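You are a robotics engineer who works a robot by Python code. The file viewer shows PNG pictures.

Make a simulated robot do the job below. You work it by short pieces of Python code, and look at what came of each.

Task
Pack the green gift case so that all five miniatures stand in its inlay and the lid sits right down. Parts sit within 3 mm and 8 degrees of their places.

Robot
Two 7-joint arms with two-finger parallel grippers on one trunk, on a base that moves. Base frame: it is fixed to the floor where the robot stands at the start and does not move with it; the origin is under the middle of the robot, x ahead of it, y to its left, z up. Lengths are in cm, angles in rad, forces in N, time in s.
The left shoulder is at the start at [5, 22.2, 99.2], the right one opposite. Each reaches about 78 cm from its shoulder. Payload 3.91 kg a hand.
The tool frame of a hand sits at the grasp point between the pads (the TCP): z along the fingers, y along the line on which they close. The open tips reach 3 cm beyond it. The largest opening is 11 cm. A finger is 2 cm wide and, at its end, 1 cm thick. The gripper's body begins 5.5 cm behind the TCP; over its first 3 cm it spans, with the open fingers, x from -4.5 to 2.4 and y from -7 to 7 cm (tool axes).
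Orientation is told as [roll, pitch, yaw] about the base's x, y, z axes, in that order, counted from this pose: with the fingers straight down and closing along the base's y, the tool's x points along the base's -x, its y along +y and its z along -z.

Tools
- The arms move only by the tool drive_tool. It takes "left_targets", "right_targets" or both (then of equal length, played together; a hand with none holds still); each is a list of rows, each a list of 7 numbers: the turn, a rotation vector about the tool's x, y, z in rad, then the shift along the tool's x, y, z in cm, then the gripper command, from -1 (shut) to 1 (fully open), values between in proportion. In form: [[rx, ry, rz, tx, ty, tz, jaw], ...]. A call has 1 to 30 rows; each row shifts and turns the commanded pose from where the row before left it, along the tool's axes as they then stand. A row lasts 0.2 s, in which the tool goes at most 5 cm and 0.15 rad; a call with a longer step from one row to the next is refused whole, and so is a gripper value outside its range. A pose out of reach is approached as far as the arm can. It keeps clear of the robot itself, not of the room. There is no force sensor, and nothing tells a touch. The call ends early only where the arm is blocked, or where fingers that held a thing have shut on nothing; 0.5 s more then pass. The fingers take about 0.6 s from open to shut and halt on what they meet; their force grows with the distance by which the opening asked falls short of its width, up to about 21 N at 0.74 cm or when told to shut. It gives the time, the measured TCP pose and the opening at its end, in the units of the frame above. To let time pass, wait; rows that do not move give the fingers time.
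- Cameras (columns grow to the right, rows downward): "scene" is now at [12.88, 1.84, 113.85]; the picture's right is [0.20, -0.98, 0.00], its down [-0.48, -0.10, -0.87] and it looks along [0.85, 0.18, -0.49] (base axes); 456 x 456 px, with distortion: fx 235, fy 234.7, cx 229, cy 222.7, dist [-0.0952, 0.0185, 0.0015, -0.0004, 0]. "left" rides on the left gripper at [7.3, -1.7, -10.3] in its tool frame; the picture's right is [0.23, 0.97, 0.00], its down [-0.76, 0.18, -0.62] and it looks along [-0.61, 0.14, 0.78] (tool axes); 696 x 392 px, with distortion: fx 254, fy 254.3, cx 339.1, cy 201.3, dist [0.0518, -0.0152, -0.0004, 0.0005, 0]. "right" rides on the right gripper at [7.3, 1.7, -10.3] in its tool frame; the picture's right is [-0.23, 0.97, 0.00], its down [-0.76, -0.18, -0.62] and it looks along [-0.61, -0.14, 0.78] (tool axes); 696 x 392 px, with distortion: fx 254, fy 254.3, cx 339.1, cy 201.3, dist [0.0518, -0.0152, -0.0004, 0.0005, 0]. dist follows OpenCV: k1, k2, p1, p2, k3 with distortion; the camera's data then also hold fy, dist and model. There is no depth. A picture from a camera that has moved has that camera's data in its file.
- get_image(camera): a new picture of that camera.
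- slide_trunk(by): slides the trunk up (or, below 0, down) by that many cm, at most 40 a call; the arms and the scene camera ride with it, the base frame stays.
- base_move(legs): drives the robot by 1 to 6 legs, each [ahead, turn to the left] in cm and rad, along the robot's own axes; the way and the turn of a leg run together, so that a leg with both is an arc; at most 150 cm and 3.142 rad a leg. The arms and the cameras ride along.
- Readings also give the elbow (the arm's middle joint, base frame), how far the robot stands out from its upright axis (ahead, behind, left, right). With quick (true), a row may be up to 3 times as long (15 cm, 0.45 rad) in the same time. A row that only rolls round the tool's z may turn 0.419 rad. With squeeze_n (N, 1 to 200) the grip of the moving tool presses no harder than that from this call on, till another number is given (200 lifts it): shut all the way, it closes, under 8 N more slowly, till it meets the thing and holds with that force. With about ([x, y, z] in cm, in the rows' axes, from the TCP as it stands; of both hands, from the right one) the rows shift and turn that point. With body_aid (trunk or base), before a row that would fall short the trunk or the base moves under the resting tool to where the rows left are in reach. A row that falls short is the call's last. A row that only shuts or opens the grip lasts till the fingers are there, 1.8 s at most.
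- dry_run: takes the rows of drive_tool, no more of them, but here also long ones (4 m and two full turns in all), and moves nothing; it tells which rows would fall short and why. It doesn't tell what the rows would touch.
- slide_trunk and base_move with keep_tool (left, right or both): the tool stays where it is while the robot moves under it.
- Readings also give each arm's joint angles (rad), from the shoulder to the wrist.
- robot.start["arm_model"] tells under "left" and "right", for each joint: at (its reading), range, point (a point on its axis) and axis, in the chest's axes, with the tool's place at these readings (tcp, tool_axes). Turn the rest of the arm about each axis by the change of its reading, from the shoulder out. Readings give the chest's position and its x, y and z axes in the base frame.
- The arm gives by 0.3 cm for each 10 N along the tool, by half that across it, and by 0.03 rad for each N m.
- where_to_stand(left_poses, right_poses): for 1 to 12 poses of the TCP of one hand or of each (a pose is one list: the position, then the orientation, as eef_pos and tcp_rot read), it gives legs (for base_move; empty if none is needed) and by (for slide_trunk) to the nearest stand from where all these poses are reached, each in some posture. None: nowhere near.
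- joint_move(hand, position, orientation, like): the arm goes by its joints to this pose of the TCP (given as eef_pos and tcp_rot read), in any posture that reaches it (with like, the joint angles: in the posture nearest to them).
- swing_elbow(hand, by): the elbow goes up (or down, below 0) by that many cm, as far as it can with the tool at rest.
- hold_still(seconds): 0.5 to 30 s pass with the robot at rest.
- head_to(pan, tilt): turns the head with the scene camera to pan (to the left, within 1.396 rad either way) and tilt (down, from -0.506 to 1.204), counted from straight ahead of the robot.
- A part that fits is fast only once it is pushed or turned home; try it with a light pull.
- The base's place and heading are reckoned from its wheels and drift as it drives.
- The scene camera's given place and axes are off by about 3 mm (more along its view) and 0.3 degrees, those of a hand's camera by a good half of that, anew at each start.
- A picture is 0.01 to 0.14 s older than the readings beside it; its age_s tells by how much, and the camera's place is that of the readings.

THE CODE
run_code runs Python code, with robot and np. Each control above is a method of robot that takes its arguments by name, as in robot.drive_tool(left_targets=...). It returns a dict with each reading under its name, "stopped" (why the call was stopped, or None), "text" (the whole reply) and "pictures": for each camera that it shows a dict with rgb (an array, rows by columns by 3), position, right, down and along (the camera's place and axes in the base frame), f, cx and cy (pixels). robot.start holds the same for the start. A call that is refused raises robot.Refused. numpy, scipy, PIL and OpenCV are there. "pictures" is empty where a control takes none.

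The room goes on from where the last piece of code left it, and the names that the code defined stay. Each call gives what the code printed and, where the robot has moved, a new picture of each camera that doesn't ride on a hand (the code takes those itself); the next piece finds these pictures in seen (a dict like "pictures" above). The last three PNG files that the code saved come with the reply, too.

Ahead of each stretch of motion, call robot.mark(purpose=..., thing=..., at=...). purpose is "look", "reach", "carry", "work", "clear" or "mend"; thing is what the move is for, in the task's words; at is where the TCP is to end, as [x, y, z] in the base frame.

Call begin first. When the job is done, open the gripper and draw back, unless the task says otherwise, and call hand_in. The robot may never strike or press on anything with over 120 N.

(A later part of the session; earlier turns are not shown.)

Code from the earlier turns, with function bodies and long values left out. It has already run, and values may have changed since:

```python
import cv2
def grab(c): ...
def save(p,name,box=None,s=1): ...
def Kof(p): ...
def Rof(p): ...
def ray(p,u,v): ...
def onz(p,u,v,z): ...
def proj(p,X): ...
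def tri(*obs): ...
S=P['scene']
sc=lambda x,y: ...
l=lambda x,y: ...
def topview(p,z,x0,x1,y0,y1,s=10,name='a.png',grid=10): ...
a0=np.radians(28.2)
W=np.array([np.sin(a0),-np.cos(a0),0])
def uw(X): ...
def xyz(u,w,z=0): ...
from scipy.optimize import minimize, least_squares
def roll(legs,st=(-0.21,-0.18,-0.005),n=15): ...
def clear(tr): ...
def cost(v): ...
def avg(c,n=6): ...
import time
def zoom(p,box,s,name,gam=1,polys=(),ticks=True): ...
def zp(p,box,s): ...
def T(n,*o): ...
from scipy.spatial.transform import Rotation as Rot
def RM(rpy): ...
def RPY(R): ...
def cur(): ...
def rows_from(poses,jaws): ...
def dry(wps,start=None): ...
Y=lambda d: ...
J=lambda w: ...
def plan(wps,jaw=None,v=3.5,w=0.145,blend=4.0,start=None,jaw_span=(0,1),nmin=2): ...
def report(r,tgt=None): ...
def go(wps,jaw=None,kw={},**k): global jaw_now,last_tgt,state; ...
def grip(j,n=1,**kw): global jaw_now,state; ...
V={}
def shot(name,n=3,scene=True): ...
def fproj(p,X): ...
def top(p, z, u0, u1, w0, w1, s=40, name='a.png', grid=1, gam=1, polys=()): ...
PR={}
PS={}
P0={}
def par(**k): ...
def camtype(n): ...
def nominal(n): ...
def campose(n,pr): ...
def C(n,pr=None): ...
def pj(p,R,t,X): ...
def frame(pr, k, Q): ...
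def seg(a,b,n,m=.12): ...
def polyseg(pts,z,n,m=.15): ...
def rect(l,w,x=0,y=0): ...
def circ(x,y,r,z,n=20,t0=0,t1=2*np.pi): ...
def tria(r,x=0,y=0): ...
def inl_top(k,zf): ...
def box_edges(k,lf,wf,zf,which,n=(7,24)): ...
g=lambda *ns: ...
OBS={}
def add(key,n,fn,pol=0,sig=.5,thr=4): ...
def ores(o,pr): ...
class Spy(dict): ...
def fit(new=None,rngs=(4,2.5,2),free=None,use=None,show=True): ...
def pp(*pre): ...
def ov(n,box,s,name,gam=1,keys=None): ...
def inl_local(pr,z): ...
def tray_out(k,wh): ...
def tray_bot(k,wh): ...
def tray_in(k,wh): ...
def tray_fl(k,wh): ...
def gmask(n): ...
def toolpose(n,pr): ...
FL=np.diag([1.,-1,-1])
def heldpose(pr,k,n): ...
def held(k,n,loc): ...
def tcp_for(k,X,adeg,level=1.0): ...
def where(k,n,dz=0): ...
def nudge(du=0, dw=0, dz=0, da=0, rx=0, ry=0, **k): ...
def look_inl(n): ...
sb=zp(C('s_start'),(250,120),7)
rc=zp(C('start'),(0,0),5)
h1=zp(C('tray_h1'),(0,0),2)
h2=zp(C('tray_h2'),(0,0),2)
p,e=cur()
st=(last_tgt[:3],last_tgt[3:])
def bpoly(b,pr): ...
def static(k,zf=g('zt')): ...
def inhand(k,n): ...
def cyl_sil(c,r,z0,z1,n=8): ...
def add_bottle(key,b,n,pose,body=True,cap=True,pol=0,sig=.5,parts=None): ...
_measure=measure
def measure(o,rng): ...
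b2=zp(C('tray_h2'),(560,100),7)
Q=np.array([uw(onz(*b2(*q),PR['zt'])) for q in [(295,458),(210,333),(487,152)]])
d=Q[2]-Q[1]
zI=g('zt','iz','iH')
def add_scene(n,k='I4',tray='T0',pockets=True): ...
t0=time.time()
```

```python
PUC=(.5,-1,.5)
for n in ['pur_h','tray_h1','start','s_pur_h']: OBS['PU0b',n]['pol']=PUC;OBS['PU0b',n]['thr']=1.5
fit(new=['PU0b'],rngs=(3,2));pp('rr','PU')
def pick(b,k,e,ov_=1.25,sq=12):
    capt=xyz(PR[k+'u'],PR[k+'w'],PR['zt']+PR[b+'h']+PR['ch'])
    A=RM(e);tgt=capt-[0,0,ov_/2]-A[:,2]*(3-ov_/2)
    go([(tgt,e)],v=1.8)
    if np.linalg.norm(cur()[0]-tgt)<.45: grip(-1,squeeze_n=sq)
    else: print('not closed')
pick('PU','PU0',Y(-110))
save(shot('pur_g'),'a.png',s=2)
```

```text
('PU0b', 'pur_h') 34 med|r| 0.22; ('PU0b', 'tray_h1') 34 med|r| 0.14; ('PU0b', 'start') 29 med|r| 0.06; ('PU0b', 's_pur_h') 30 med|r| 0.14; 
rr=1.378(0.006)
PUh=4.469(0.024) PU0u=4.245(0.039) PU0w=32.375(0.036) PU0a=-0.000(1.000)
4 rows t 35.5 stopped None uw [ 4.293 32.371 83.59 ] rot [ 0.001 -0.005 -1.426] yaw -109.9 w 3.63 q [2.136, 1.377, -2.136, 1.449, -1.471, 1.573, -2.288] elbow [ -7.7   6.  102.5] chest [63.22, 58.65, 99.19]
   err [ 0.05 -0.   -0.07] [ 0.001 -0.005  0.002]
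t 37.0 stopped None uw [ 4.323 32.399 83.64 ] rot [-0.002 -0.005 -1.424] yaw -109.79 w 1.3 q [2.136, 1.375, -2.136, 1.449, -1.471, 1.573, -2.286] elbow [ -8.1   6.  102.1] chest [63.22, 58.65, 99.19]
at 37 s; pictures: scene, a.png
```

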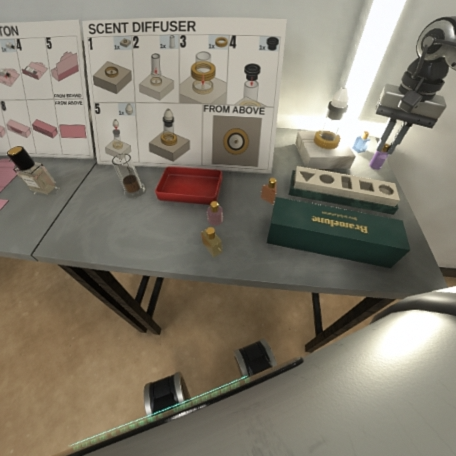

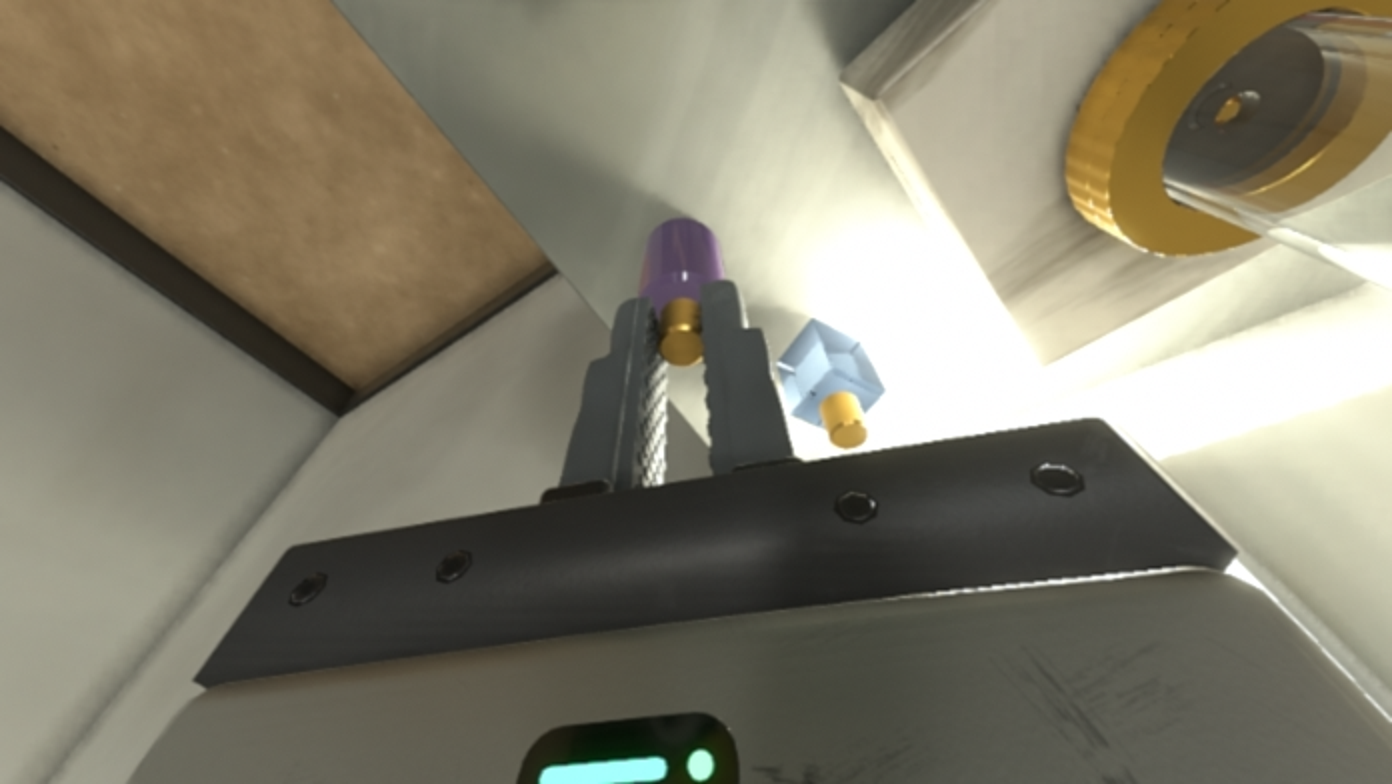

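```python
def to_hand(b,k0,n,pol=0):
    k=b+'1';par(**{k+'u':(PR[k0+'u'],.3),k+'w':(PR[k0+'w'],.3),k+'a':(PR[k0+'a'],6)})
    add_bottle(k,b,n,static(k),pol=pol);fit(new=[n],rngs=(4,3,2));pp(k0,k)
    B,t=static(k)(PR);A,tp=toolpose(n,PR);Bh=A.T@B;x=A.T@(t-tp)
    f=lambda v:Rot.from_matrix(Bh.T@cv2.Rodrigues(np.radians([v[0],v[1],0.]))[0]@FL@cv2.Rodrigues(np.radians([0.,0,v[2]]))[0]).as_rotvec()
    M=FL@Bh;v=least_squares(f,[0,0,np.degrees(np.arctan2(M[1,0],M[0,0]))]).x;h='H'+b
    par(**{h+'x':(x[0],.15),h+'y':(x[1],.1),h+'z':(x[2],.02),h+'rx':(v[0],1),h+'ry':(v[1],1.5),h+'a':(v[2],2)});pp(h)
POCK={'OR':2,'PU':1,'YE':0,'BL':-1,'PI':-2}
IK='I4'
def pocket(b,dz=0): return frame(PR,IK,[POCK[b]*PR['ip'],0,zI(PR)+dz])
def pock_edges(skip):
    idx={'OR':[4,5,6],'PU':[7],'YE':[8,9,10,11],'BL':[12,13,14,15],'PI':[16]};drop=sum([idx[s] for s in skip],[]);k=IK
    return lambda pr:[q for i,q in enumerate(inl_top(k,zI)(pr)) if i not in drop]
def hull_mask(n,X,grow=3):
    R,t=campose(n,PR);q=pj(V[n],R,t,X);q=q[q[:,0]>-999]
    if len(q)<3: return
    q=np.vstack([q+[dx,dy] for dx,dy in [(grow,0),(-grow,0),(0,grow),(0,-grow)]])
    V[n].setdefault('mask',[]).append(cv2.convexHull(q.round().astype('i4'))[:,0])
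def cloud(b,pose):
    B,t=pose(PR);h=PR[b+'h'];base=circ(0,0,PR['rr'],0)[:,:2] if b in('PU','PI') else np.array(bpoly(b,PR))
    return t+np.vstack([np.c_[base,0*base[:,0]],np.c_[base,0*base[:,0]+h],circ(0,0,PR['cr'],h+PR['ch'])])@B.T
DEPTH={'PU':2.4,'BL':1.4,'OR':1.3,'YE':1.4,'PI':1.0};placed=[]
def seated(b): return lambda pr:(Rot.from_euler('z',a0+np.radians(pr[IK+'a'])).as_matrix(),pocket(b,-DEPTH[b]))
def look_b(b,n,pol=0,parts=None,sym=360,box=(220,40,480,230),s=5):
    shot(n);h='H'+b
    for m in (n,'s_'+n):
        V[m]['mask']=[]
        for o in placed: hull_mask(m,cloud(o,seated(o)),3 if m==n else 1.5)
    add_bottle(h,b,n,inhand(h,n),pol=pol,parts=parts)
    add(IK,n,pock_edges(placed),pol=1);OBS[IK,n]['occ']=lambda pr:[cloud(b,inhand(h,n))]
    add(IK,'s_'+n,(lambda f:lambda pr:(lambda a:a[1:2]+a[4:])(f(pr)))(pock_edges(placed)),pol=1);OBS[IK,'s_'+n]['occ']=lambda pr:[cloud(b,inhand(h,n))]
    add_scene(n,pockets=False,tray=None)
    fit(new=[n,'s_'+n],rngs=(5,3,2));pp(IK,'iz',h)
    X,ang=where(h,n);d=uw(pocket(b))-X;da=(PR[IK+'a']-ang[2]+sym/2)%sym-sym/2
    print('bottle',X,ang,'to pocket',d,'da',da)
    ov(n,box,s,'a.png');zoom(V['s_'+n],(270,120,420,220),8,'b.png',.7)
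    return d,da
add_bottle('BL0','BL','pur_g',static('BL0'))
to_hand('PU','PU0','pur_g',PUC);pp('BL0')
def above(b,e,dz):
    h='H'+b;return pocket(b,dz)-RM(e)@np.array([PR[h+'x'],PR[h+'y'],PR[h+'z']])
p,e=cur();e1=Y(-105);tg=above('PU',e1,.6)+(20.9-PR['I4w'])*W;print(uw(tg))
robot.mark(purpose='carry',thing='purple miniature',at=list(tg-[0,0,3]))
go([(np.r_[p[:2],tg[2]+2.2],e),(tg+[0,0,2.2],e1),(tg,e1)],v=3,blend=3)
d,da=look_b('PU','pur_p',PUC)
```

```text
('BL0c', 'pur_g') 14 med|r| 0.40; ('BL0b', 'pur_g') 21 med|r| 0.32; ('PU1c', 'pur_g') 5 med|r| 0.21; ('PU1b', 'pur_g') 19 med|r| 0.08; 
PU0u=4.245(0.035) PU0w=32.372(0.034) PU0a=0.000(1.000)
PU1u=4.351(0.036) PU1w=32.421(0.035) PU1a=-0.000(6.000)
HPUx=-0.034(0.000) HPUy=0.016(0.000) HPUz=7.721(0.000) HPUrx=-0.080(0.000) HPUry=0.277(0.000) HPUa=-70.206(0.000)
BL0u=6.791(0.035) BL0w=38.939(0.035) BL0a=29.047(0.378)
[19.138 21.422 87.692]
10 rows t 39.4 stopped None uw [19.18  21.302 87.69 ] rot [ 0.004 -0.001 -1.344] yaw -105.21 w 1.3 q [2.199, 1.279, -2.037, 1.99, -1.358, 1.625, -1.733] elbow [ -6.2   7.6 104.4] chest [63.21, 58.64, 99.21]
   err [ 0.04 -0.12 -0.  ] [ 0.004 -0.001 -0.004]
('HPUc', 'pur_p') 6 med|r| 0.25; ('HPUb', 'pur_p') 19 med|r| 0.29; ('I4', 'pur_p') 118 med|r| 0.19; ('I4', 's_pur_p') 95 med|r| 0.12; ('D0t', 's_pur_p') 51 med|r| 0.10; ('D0b', 's_pur_p') 31 med|r| 0.06; 
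I4u=15.279(0.035) I4w=20.915(0.036) I4a=-7.880(0.081)
iz=0.781(0.033)
HPUx=0.006(0.039) HPUy=0.037(0.026) HPUz=7.724(0.020) HPUrx=-0.848(0.415) HPUry=1.116(0.420) HPUa=-70.206(2.000)
bottle [19.186 21.3   79.889] [ 0.681 -1.434  4.541] to pocket [ 0.051  0.163 -0.307] da -12.421688510803904
at 39 s; pictures: scene, a.png, b.png
```

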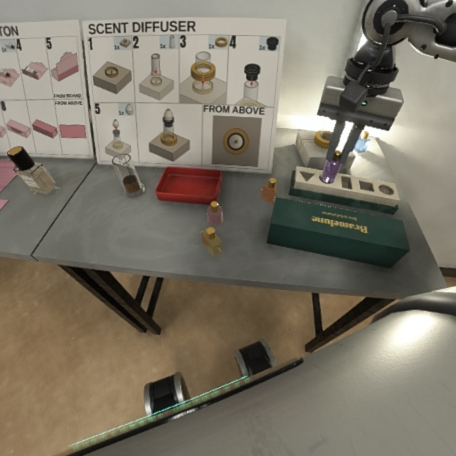

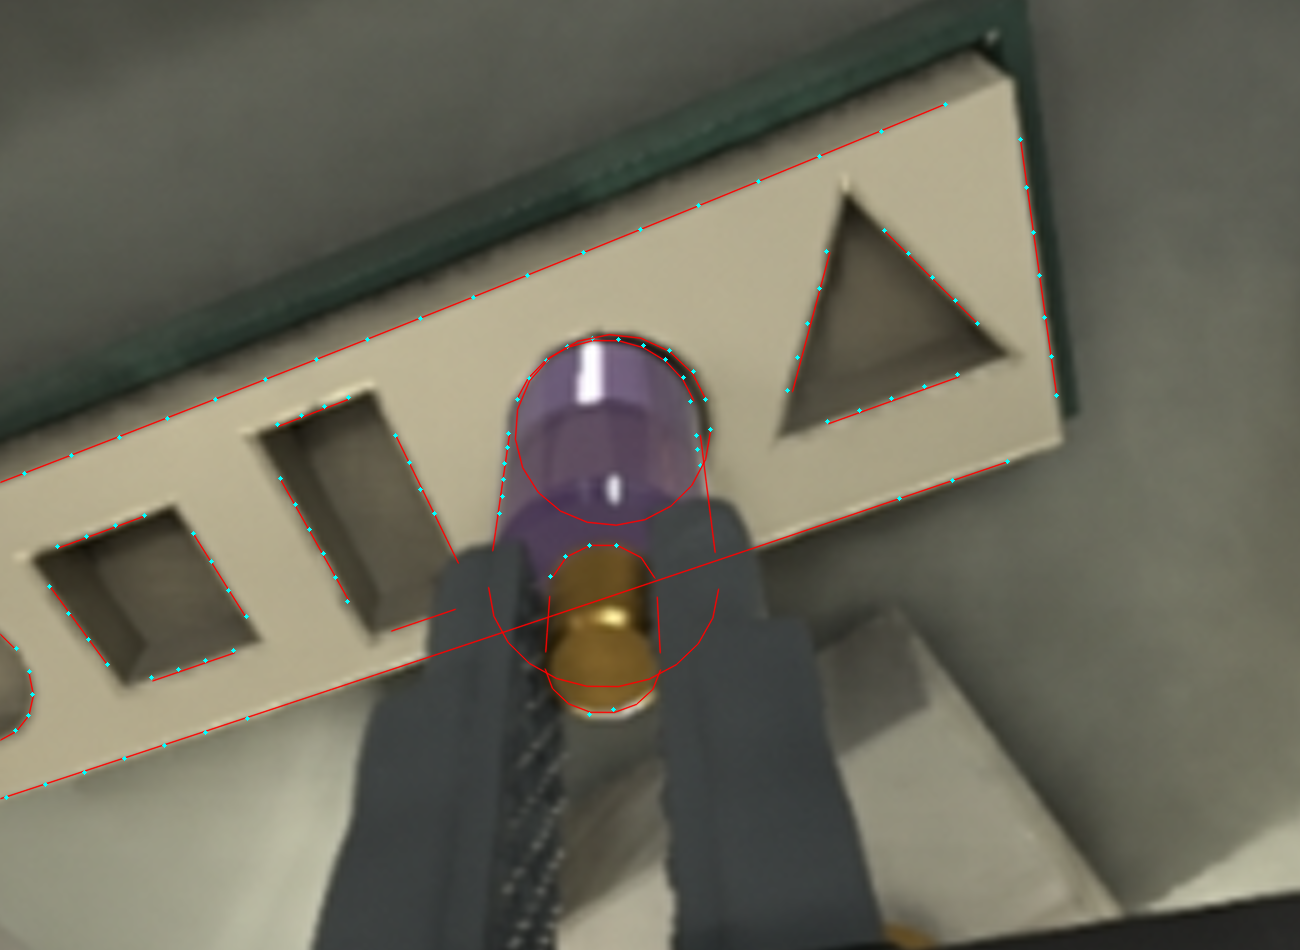

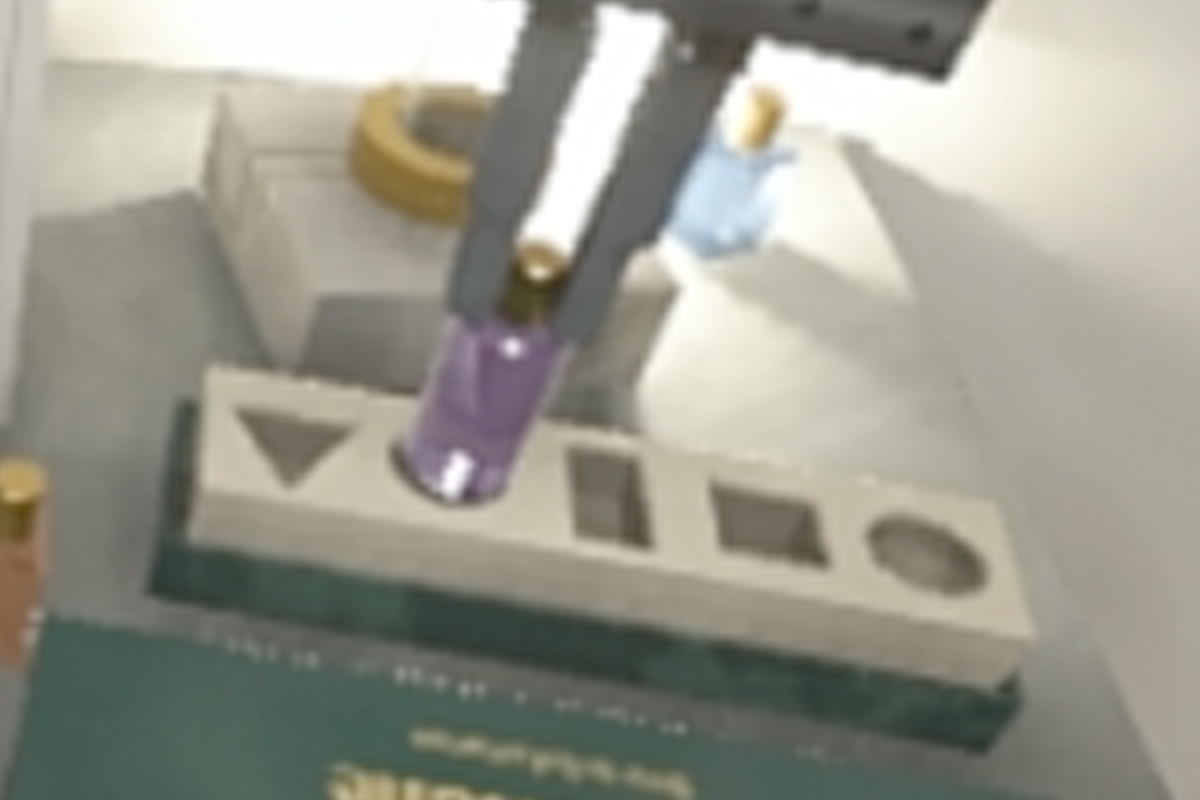

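```python
def depth_of(n,k,px,nrm,off,cx):
    o,dv=ray(C(n),*px);B,t=static(k,g('zt','iH'))(PR);o=B.T@(o-t)-[cx,0,0];dv=B.T@dv;nrm=np.array(nrm)
    s=(off-o[:2]@nrm)/(dv[:2]@nrm);return (o+s*dv).round(2)
print('PU',depth_of('inl_g2','I3',(655/2,216/2),(-1,0),1.46,4),depth_of('inl_h2','I2',(220+415/4,367/4),(-1,0),1.46,4))
print('YE',depth_of('inl_g2','I3',(690/2,337/2),(-1,0),.97,0),depth_of('inl_h2','I2',(220+490/4,588/4),(-1,0),.97,0))
print('BL',depth_of('inl_g2','I3',(712/2,438/2),(-1,0),1.31,-4),depth_of('inl_h2','I2',(220+535/4,782/4),(-1,0),1.31,-4))
print('PI',depth_of('inl_g','I1',(220+445/4,832/4),(-1,0),1.46,-8))
print('OR',depth_of('inl_h1','I0',(260+280/4,268/4),(-.866,.5),.99,8))
nudge(.05,.14,-.1)
d,da=look_b('PU','pur_p2',PUC)
```

```text
PU [-1.46  0.13 -2.44] [-1.46  0.24 -2.53]
YE [-0.97 -0.08 -1.46] [-0.97 -0.15 -1.45]
BL [-1.31  0.08 -1.5 ] [-1.31 -0.07 -1.44]
PI [-1.46  0.29 -0.85]
OR [-0.98  0.28 -5.15]
2 rows t 40.2 stopped None uw [19.147 21.511 87.61 ] rot [ 0.004 -0.001 -1.344] yaw -105.21 w 1.3 q [2.194, 1.274, -2.037, 1.981, -1.36, 1.621, -1.74] elbow [ -6.4   7.8 104.5] chest [63.22, 58.65, 99.21]
   err [-0.08  0.07  0.02] [0. 0. 0.]
('HPUc', 'pur_p2') 6 med|r| 0.10; ('HPUb', 'pur_p2') 18 med|r| 0.24; ('I4', 'pur_p2') 126 med|r| 0.20; ('I4', 's_pur_p2') 95 med|r| 0.13; ('D0t', 's_pur_p2') 52 med|r| 0.09; ('D0b', 's_pur_p2') 31 med|r| 0.09; 
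I4u=15.276(0.030) I4w=20.907(0.030) I4a=-7.911(0.069)
iz=0.793(0.027)
HPUx=-0.007(0.035) HPUy=0.016(0.023) HPUz=7.725(0.020) HPUrx=-0.702(0.315) HPUry=1.441(0.354) HPUa=-70.206(2.000)
bottle [19.171 21.507 79.819] [ 1.053 -1.44   4.525] to pocket [ 0.061 -0.05  -0.155] da -12.435602915781459
at 40 s; pictures: scene, a.png, b.png
```

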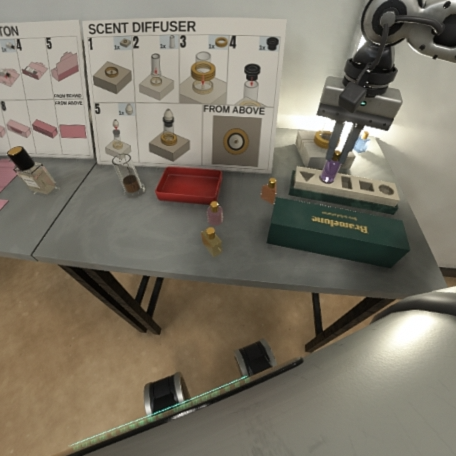

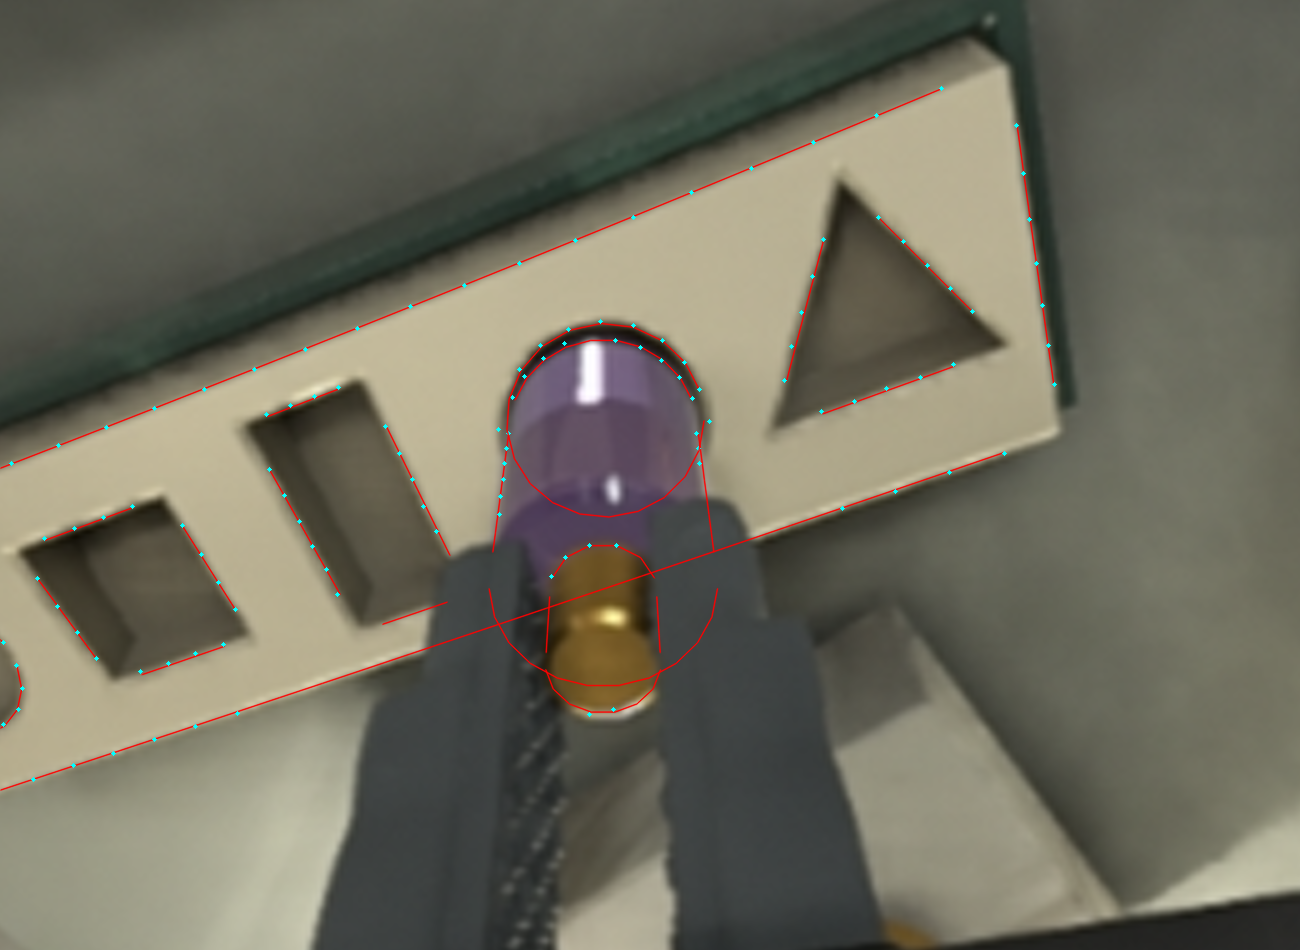

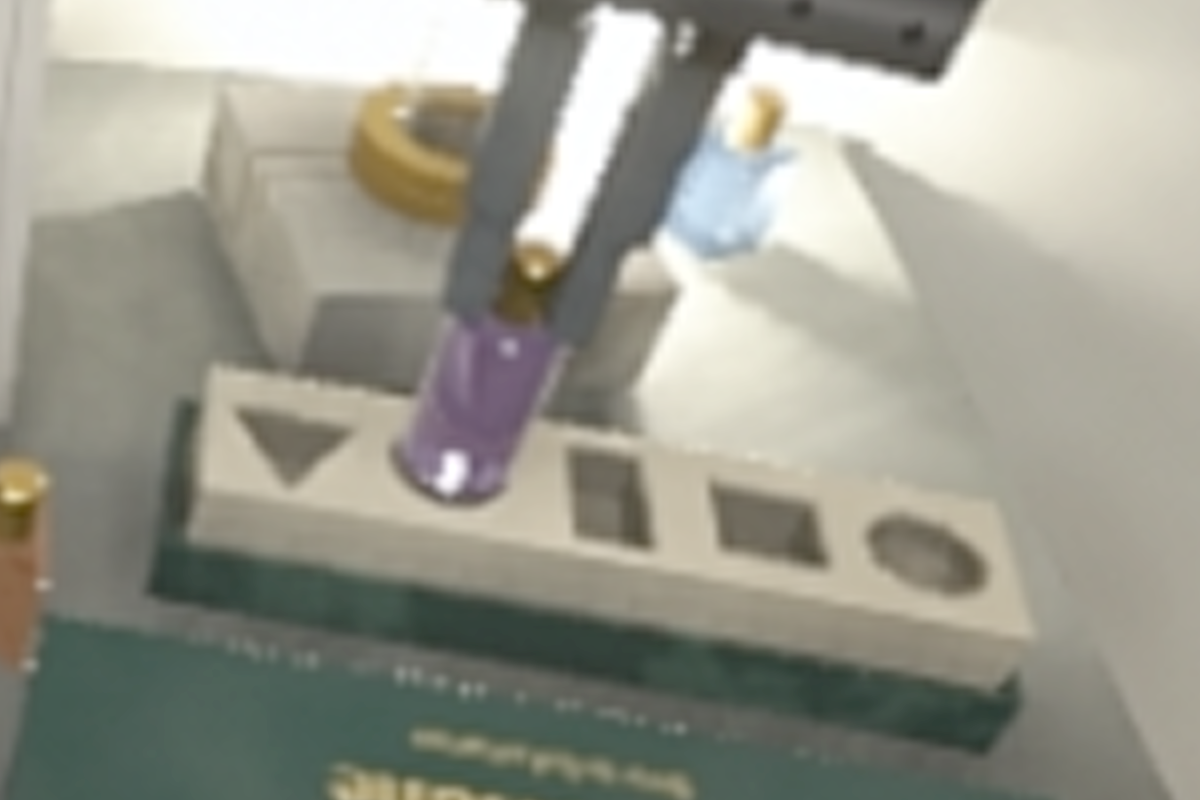

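```python
ZT0={'HPU':toolpose('pur_g',PR)[1][2]-P0['HPUz']}
def hz(pr,k): return pr[k+'z']+(ZT0[k]-pr['zt'] if k in ZT0 else 0)
def heldpose(pr,k,n):
    A,t=toolpose(n,pr)
    return A@cv2.Rodrigues(np.radians([pr[k+'rx'],pr[k+'ry'],0.]))[0]@FL@cv2.Rodrigues(np.radians([0.,0,pr[k+'a']]))[0], t+A@np.array([pr[k+'x'],pr[k+'y'],hz(pr,k)])
def above(b,e,dz):
    h='H'+b;return pocket(b,dz)-RM(e)@np.array([PR[h+'x'],PR[h+'y'],hz(PR,h)])
DEPTH.update(PU=2.5,BL=1.5,YE=1.5,OR=1.5,PI=.9)
fit(new=[],rngs=(2,));pp('zt','Rm','HPU','I4','iz','iH')
X,ang=where('HPU','pur_p2');d=uw(pocket('PU'))-X;print(d)
nudge(d[0],d[1],d[2]-2.5,v=.7)
shot('pur_in');zoom(V['pur_in'],(220,40,480,230),5,'a.png');zoom(V['s_pur_in'],(270,120,420,220),8,'b.png',.7);print(where('HPU','pur_in'),zI(PR))
```

```text
zt=75.845(0.128)
Rm0=-0.153(0.023) Rm1=-0.048(0.080) Rm2=0.188(0.098) Rm3=0.002(0.001) Rm4=0.000(0.001) Rm5=0.001(0.001)
HPUx=0.040(0.027) HPUy=0.028(0.023) HPUz=7.728(0.020) HPUrx=-0.526(0.292) HPUry=0.957(0.249) HPUa=-70.206(2.000)
I4u=15.272(0.030) I4w=20.907(0.030) I4a=-7.911(0.069)
iz=0.790(0.027)
iH=2.834(0.019)
[ 0.035 -0.006 -0.329]
6 rows t 41.6 stopped None uw [19.097 21.541 84.81 ] rot [ 0.004 -0.001 -1.344] yaw -105.21 w 1.3 q [2.135, 1.29, -2.058, 2.005, -1.412, 1.557, -1.731] elbow [ -6.3   7.9 103.8] chest [63.22, 58.65, 99.21]
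   err [-0.09  0.04  0.03] [0. 0. 0.]
(array([19.15 , 21.459, 77.049]), array([ 0.628, -1.052,  4.543])) 79.4682688300742
at 42 s; pictures: scene, a.png, b.png
```

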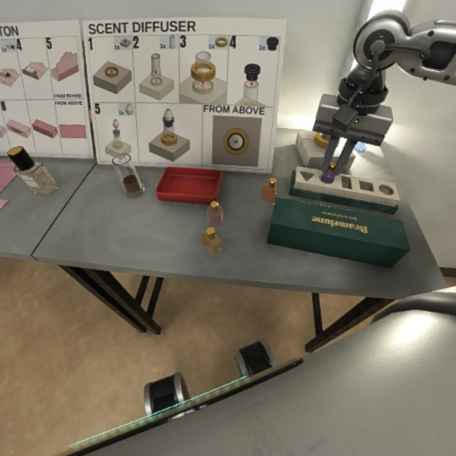

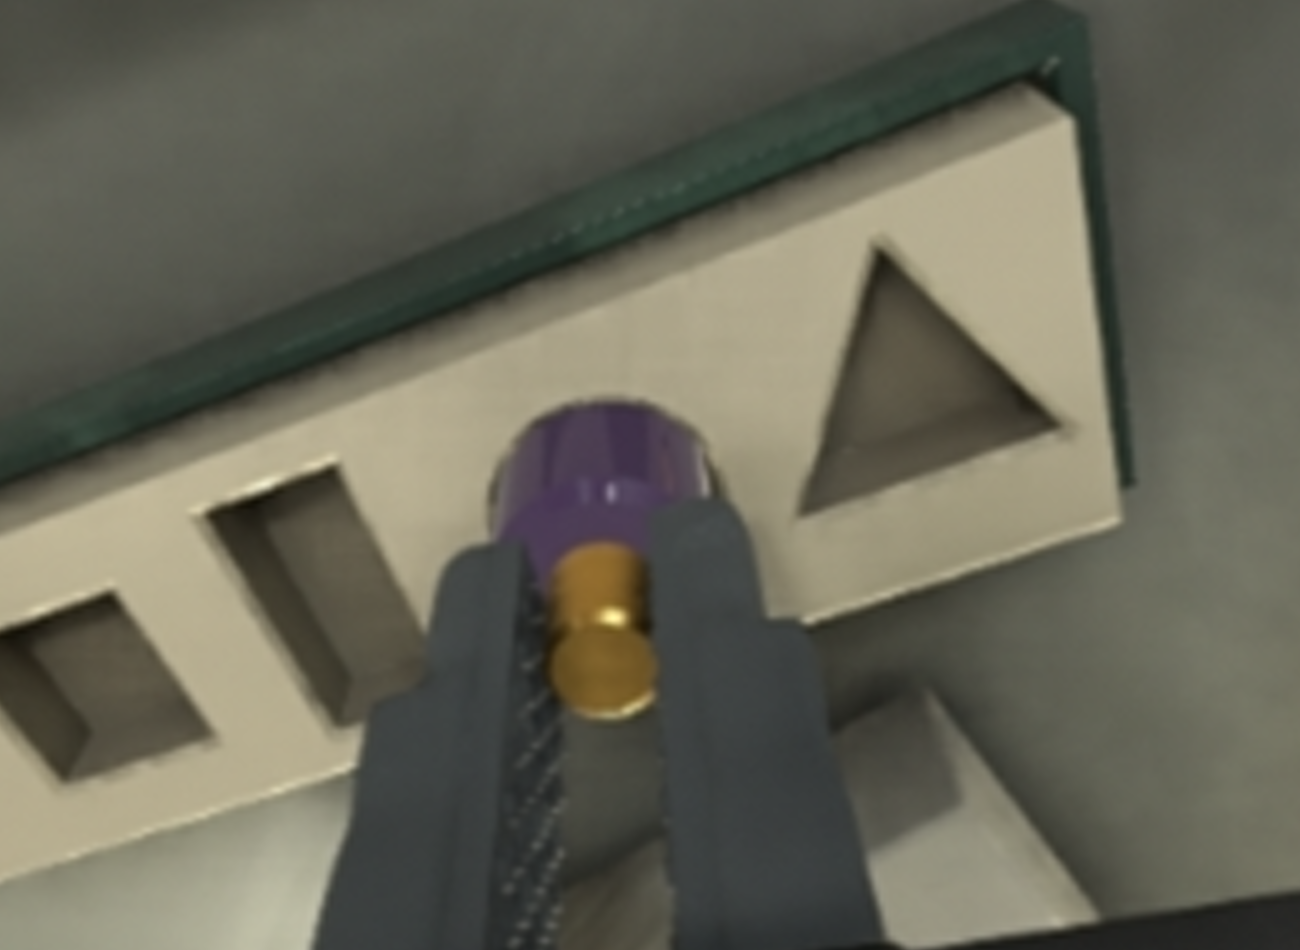

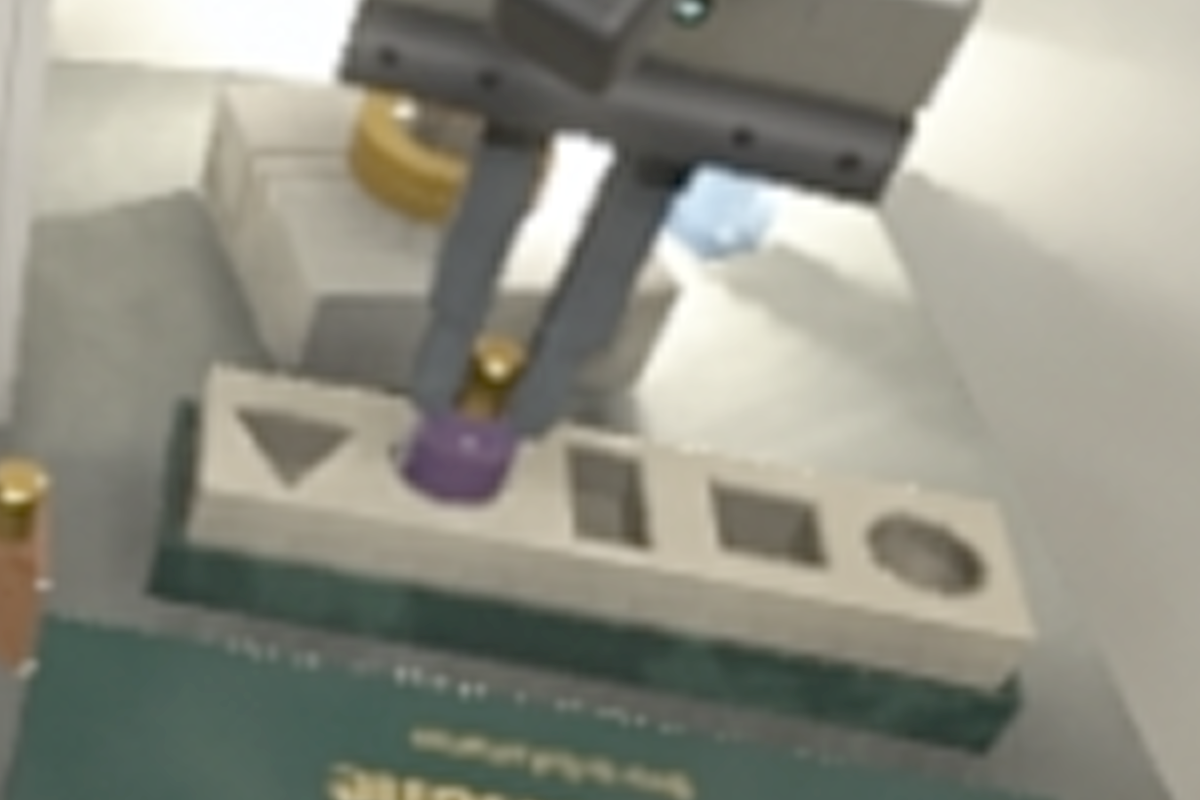

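```python
robot.mark(purpose='clear',thing='purple miniature',at=list(cur()[0]+[0,0,4]))
grip(J(3.2));placed.append('PU')
def pick_pose(b,k,e,ov_=1.25):
    capt=xyz(PR[k+'u'],PR[k+'w'],PR['zt']+PR[b+'h']+PR['ch']);return capt-[0,0,ov_/2]-RM(e)[:,2]*(3-ov_/2)
eB=Y(-85)+[0,-.21,0];tg=pick_pose('BL','BL0',eB,1.15);print(uw(tg))
robot.mark(purpose='reach',thing='blue miniature',at=list(tg))
p,e=cur()
go([(p+[0,0,4.8],e),(xyz(7,29,89.3),Y(-88)+[0,-.17,0]),(tg+[0,0,3.2],eB)],blend=3)
save(shot('blu_h'),'a.png',s=2)
add_bottle('BL0','BL','blu_h',static('BL0'));fit(new=['blu_h']);pp('BL0','vblu_h')
zoom(V['s_blu_h'],(290,40,456,220),6,'b.png',1);
```

```text
t 42.2 stopped None uw [19.085 21.523 84.78 ] rot [ 0.002  0.002 -1.34 ] yaw -104.98 w 3.19 q [2.133, 1.286, -2.056, 2.0, -1.408, 1.56, -1.74] elbow [ -6.3   7.9 103.8] chest [63.21, 58.65, 99.21]
[ 6.745 38.437 82.741]
10 rows t 44.7 stopped None uw [ 6.79  38.294 85.96 ] rot [-0.006 -0.211 -0.989] yaw -84.87 w 3.19 q [2.114, 1.262, -2.115, 1.347, -1.503, 1.391, -2.714] elbow [ -5.8   8.2 103.8] chest [63.22, 58.65, 99.21]
   err [ 0.04 -0.14  0.02] [-0.006 -0.001  0.002]
('BL0c', 'blu_h') 22 med|r| 0.29; ('BL0b', 'blu_h') 38 med|r| 0.22; 
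BL0u=6.794(0.029) BL0w=38.952(0.031) BL0a=28.952(0.307)
vblu_h_0=0.004(0.026) vblu_h_1=-0.006(0.029) vblu_h_2=-0.026(0.035) vblu_h_3=0.000(0.001) vblu_h_4=-0.000(0.001) vblu_h_5=-0.000(0.001)
at 45 s; pictures: scene, a.png, b.png
```

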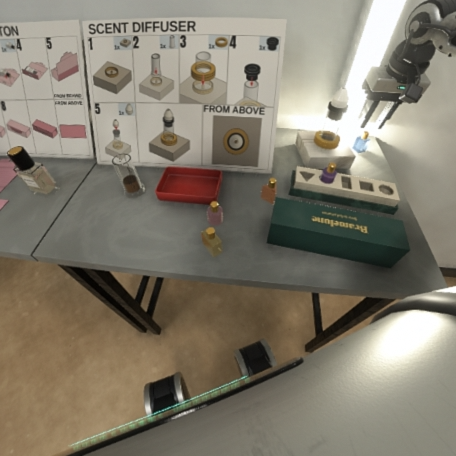

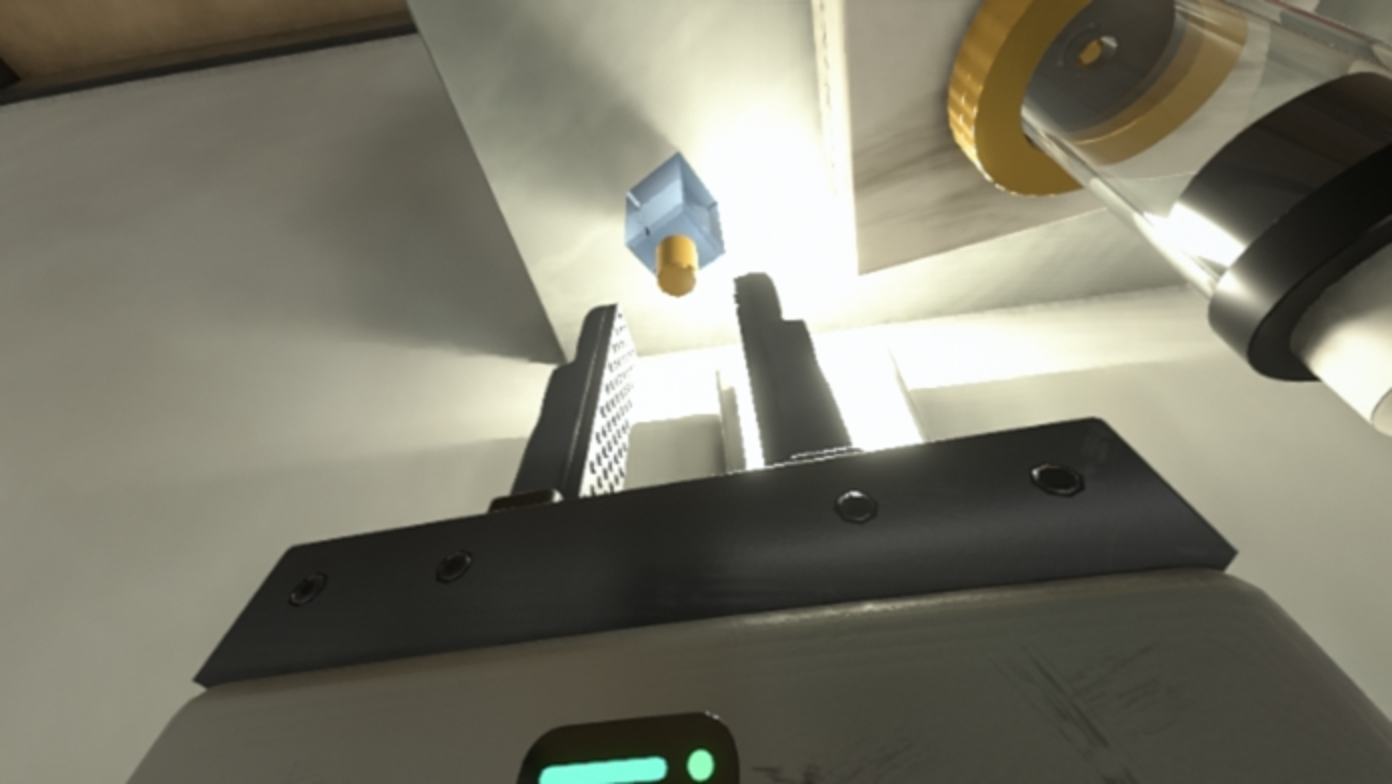

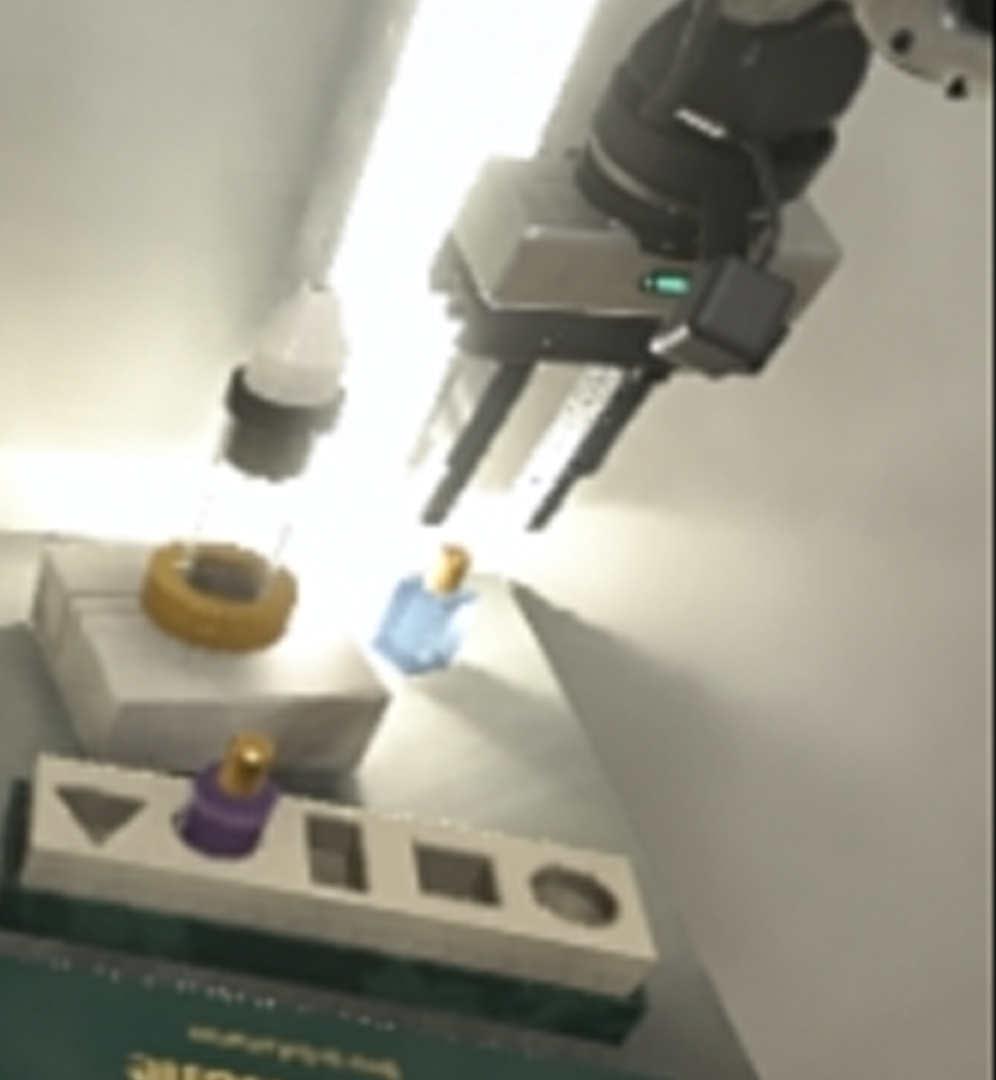

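```python
c=C('blu_h');p,e=cur()
tip=T('tip',(c,1393/2,408/2),(C('s_start'),858/2.5,222/2.5),(C('start'),88/1.5,274/1.5))
ys=[]
for z in (87,88,89):
    X=onz(c,1210/2,320/2,z);ys.append((RM(e).T@(X-p))[1]);print(z,uw(X),RM(e).T@(X-p),np.linalg.norm((X-tip)[:2]))
print('axis y',(RM(e).T@(tip-p))[1])
if (RM(e).T@(tip-p))[1]>10.2:
    pick('BL','BL0',eB,1.15)
    save(shot('blu_g'),'a.png',s=2)
    to_hand('BL','BL0','blu_g');ZT0['HBL']=PR['zt'];ov('blu_g',(280,80,400,200),8,'b.png')
```

```text
tip [78.99 -4.57 91.13] [16.432 35.782 91.13 ] [0.75, 0.8, 0.35]
87 [17.299 37.292 87.   ] [-0.162 10.55  -1.092] 1.7416798603214356
88 [15.983 36.163 88.   ] [ 0.844  9.333 -2.323] 0.5884745405735354
89 [14.666 35.033 89.   ] [ 1.85   8.115 -3.554] 1.9177009171521489
axis y 9.795055784407728
at 45 s; pictures: none, as the robot has not moved
```

```python
ax=T('nozzle',(c,1091/2,50/2),(C('pur_g'),1229/2,107/2),(C('pur_h'),1131/2,82/2),(C('tray_h2'),1299/2,15/2))
for cc,px in [(c,(605,160)),(C('s_start'),(818/2.5,264/2.5)),(C('s_start'),(868/2.5,270/2.5)),(C('pur_h'),(1366/2,250/2))]:
    o,dv=ray(cc,*px);s=((ax-o)[:2]@dv[:2])/(dv[:2]@dv[:2]);X=o+s*dv;print(uw(X),np.linalg.norm((X-ax)[:2]))
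print('axis in tool',RM(e).T@(np.r_[ax[:2],88]-pick_pose('BL','BL0',eB,1.15)))
# the gripper's rail and housing ends, in the tool frame
for px,x in [((1100/2,420/2),1.2),((1238/2,552/2),1.9),((1392/2,700/2),2.4)]:
    o,dv=ray(c,*px);o=RM(e).T@(o-p);dv=RM(e).T@dv;print(o+dv*(x-o[0])/dv[0])
```

```text
nozzle [79.23 -3.15 80.45] [17.314 34.644 80.45 ] [0.01, 0.04, 0.03, 0.01]
[15.999 36.177 87.988] 2.0194786772241526
[19.388 35.259 88.237] 2.1637658257001995
[15.501 33.952 88.675] 1.940581468886073
[16.021 35.722 88.293] 1.6836087163872115
axis in tool [ 1.687 10.828 -5.768]
[ 1.2    6.324 -4.52 ]
[ 1.9    5.803 -7.109]
[ 2.4    5.45  -8.594]
at 45 s; pictures: none, as the robot has not moved
```

```python
pick('BL','BL0',eB,1.15)
save(shot('blu_g'),'a.png',s=2)
to_hand('BL','BL0','blu_g');ZT0['HBL']=PR['zt'];ov('blu_g',(280,80,400,200),8,'b.png')
```

```text
4 rows t 45.7 stopped None uw [ 6.819 38.536 82.83 ] rot [ 0.006 -0.214 -0.993] yaw -85.09 w 3.19 q [2.039, 1.267, -2.124, 1.342, -1.497, 1.306, -2.716] elbow [ -5.8   8.3 102.8] chest [63.22, 58.64, 99.21]
   err [0.07 0.09 0.05] [ 0.006 -0.004 -0.002]
t 47.0 stopped None uw [ 6.828 38.541 82.84 ] rot [ 0.006 -0.214 -0.993] yaw -85.09 w 1.29 q [2.039, 1.265, -2.124, 1.342, -1.497, 1.306, -2.716] elbow [ -5.8   8.3 102.8] chest [63.22, 58.65, 99.21]
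('BL1c', 'blu_g') 7 med|r| 0.16; ('BL1b', 'blu_g') 25 med|r| 0.08; 
BL0u=6.794(0.029) BL0w=38.953(0.031) BL0a=29.019(0.302)
BL1u=6.811(0.047) BL1w=38.961(0.058) BL1a=28.847(0.729)
HBLx=1.042(0.000) HBLy=-0.044(0.000) HBLz=6.825(0.000) HBLrx=0.316(0.000) HBLry=12.234(0.000) HBLa=-66.105(0.000)
at 47 s; pictures: scene, a.png, b.png
```

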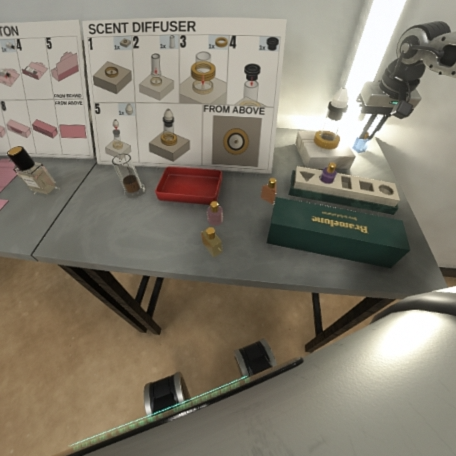

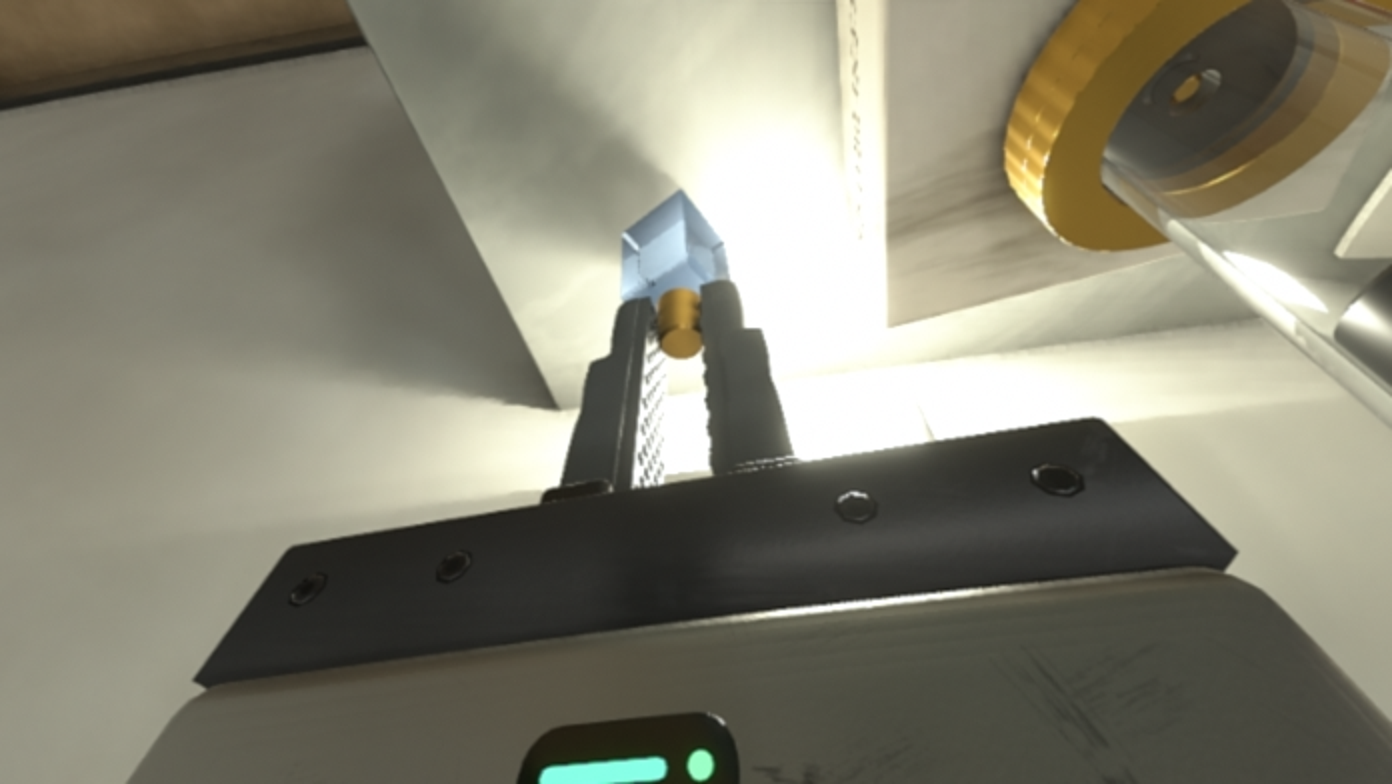

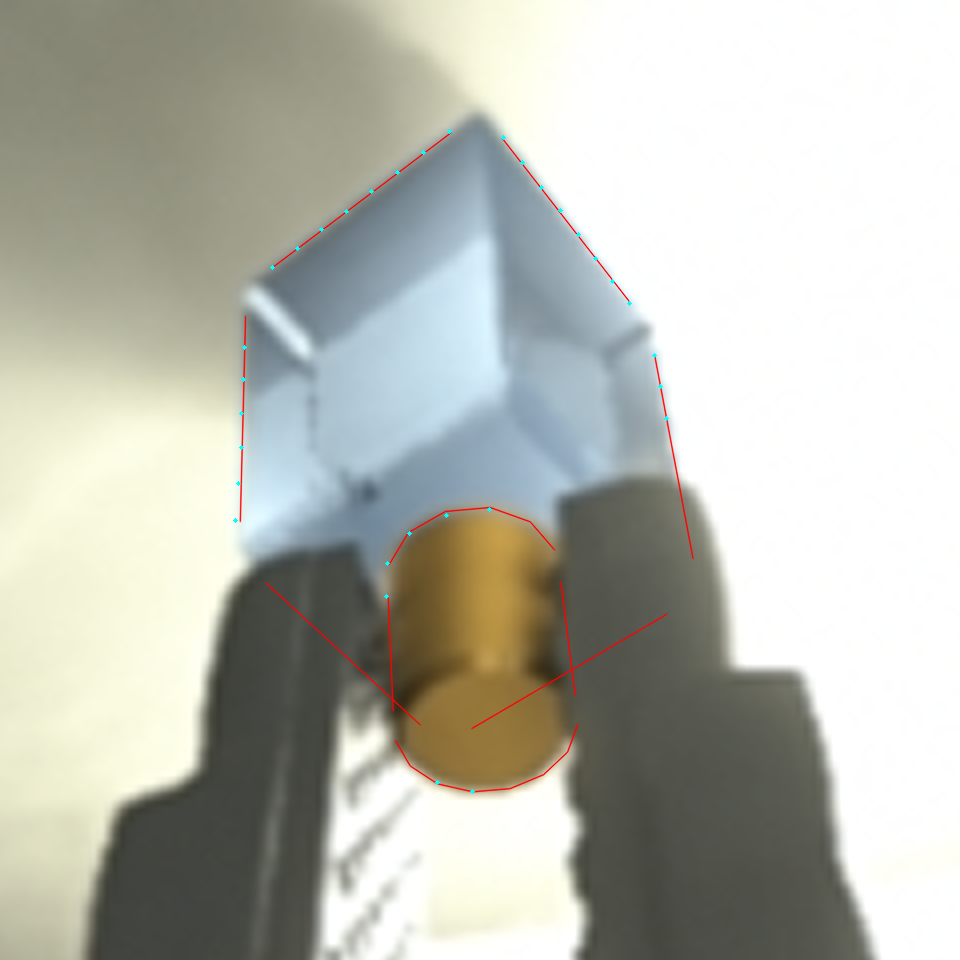

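```python
def tcp_for(k,X,adeg,level=1.0):
    a=a0+np.radians(adeg);B=Rot.from_euler('z',a).as_matrix()
    Bh=cv2.Rodrigues(np.radians([PR[k+'rx']*level,PR[k+'ry']*level,0.]))[0]@FL@cv2.Rodrigues(np.radians([0.,0,PR[k+'a']]))[0]
    A=B@Bh.T;return np.array(X)-A@np.array([PR[k+'x'],PR[k+'y'],hz(PR,k)]),RPY(A)
PS['HBLrx']=.4;PS['HBLry']=.5
tg,e1=tcp_for('HBL',pocket('BL',.5),PR[IK+'a']);print(uw(tg),np.degrees(e1-[0,0,a0]))
robot.mark(purpose='carry',thing='blue miniature',at=list(tg-[0,0,2]))
p,e=cur()
go([(np.r_[p[:2],88.8],e),(xyz(7.2,29.5,88.8),e+[0,0,-.15]),(tg+[0,0,2],e1),(tg,e1)],v=3,blend=3)
BLC=(-.8,0,.8)
d,da=look_b('BL','blu_p',BLC,sym=90)
```

```text
[11.55  20.    86.911] [   0.321  -12.234 -121.824]
11 rows t 49.6 stopped None uw [11.574 20.083 87.08 ] rot [-0.005 -0.211 -1.632] yaw -121.71 w 1.29 q [2.201, 1.557, -1.962, 2.192, -1.637, 1.778, -1.515] elbow [-10.7   2.5  99.8] chest [63.21, 58.64, 99.21]
   err [0.02 0.08 0.17] [-0.011  0.003  0.002]
('HBLc', 'blu_p') 7 med|r| 0.24; ('HBLb', 'blu_p') 27 med|r| 0.13; ('I4', 'blu_p') 72 med|r| 0.25; ('I4', 's_blu_p') 79 med|r| 0.11; ('D0t', 's_blu_p') 49 med|r| 0.11; ('D0b', 's_blu_p') 31 med|r| 0.06; 
I4u=15.270(0.027) I4w=20.922(0.027) I4a=-7.881(0.065)
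iz=0.789(0.025)
HBLx=1.123(0.025) HBLy=-0.009(0.022) HBLz=6.820(0.019) HBLrx=0.052(0.264) HBLry=13.035(0.324) HBLa=-65.760(0.716)
bottle [11.391 20.226 80.168] [ 1.037 -0.219 -7.559] to pocket [-0.079  0.148 -0.591] da -0.3223568023836023
at 50 s; pictures: scene, a.png, b.png
```

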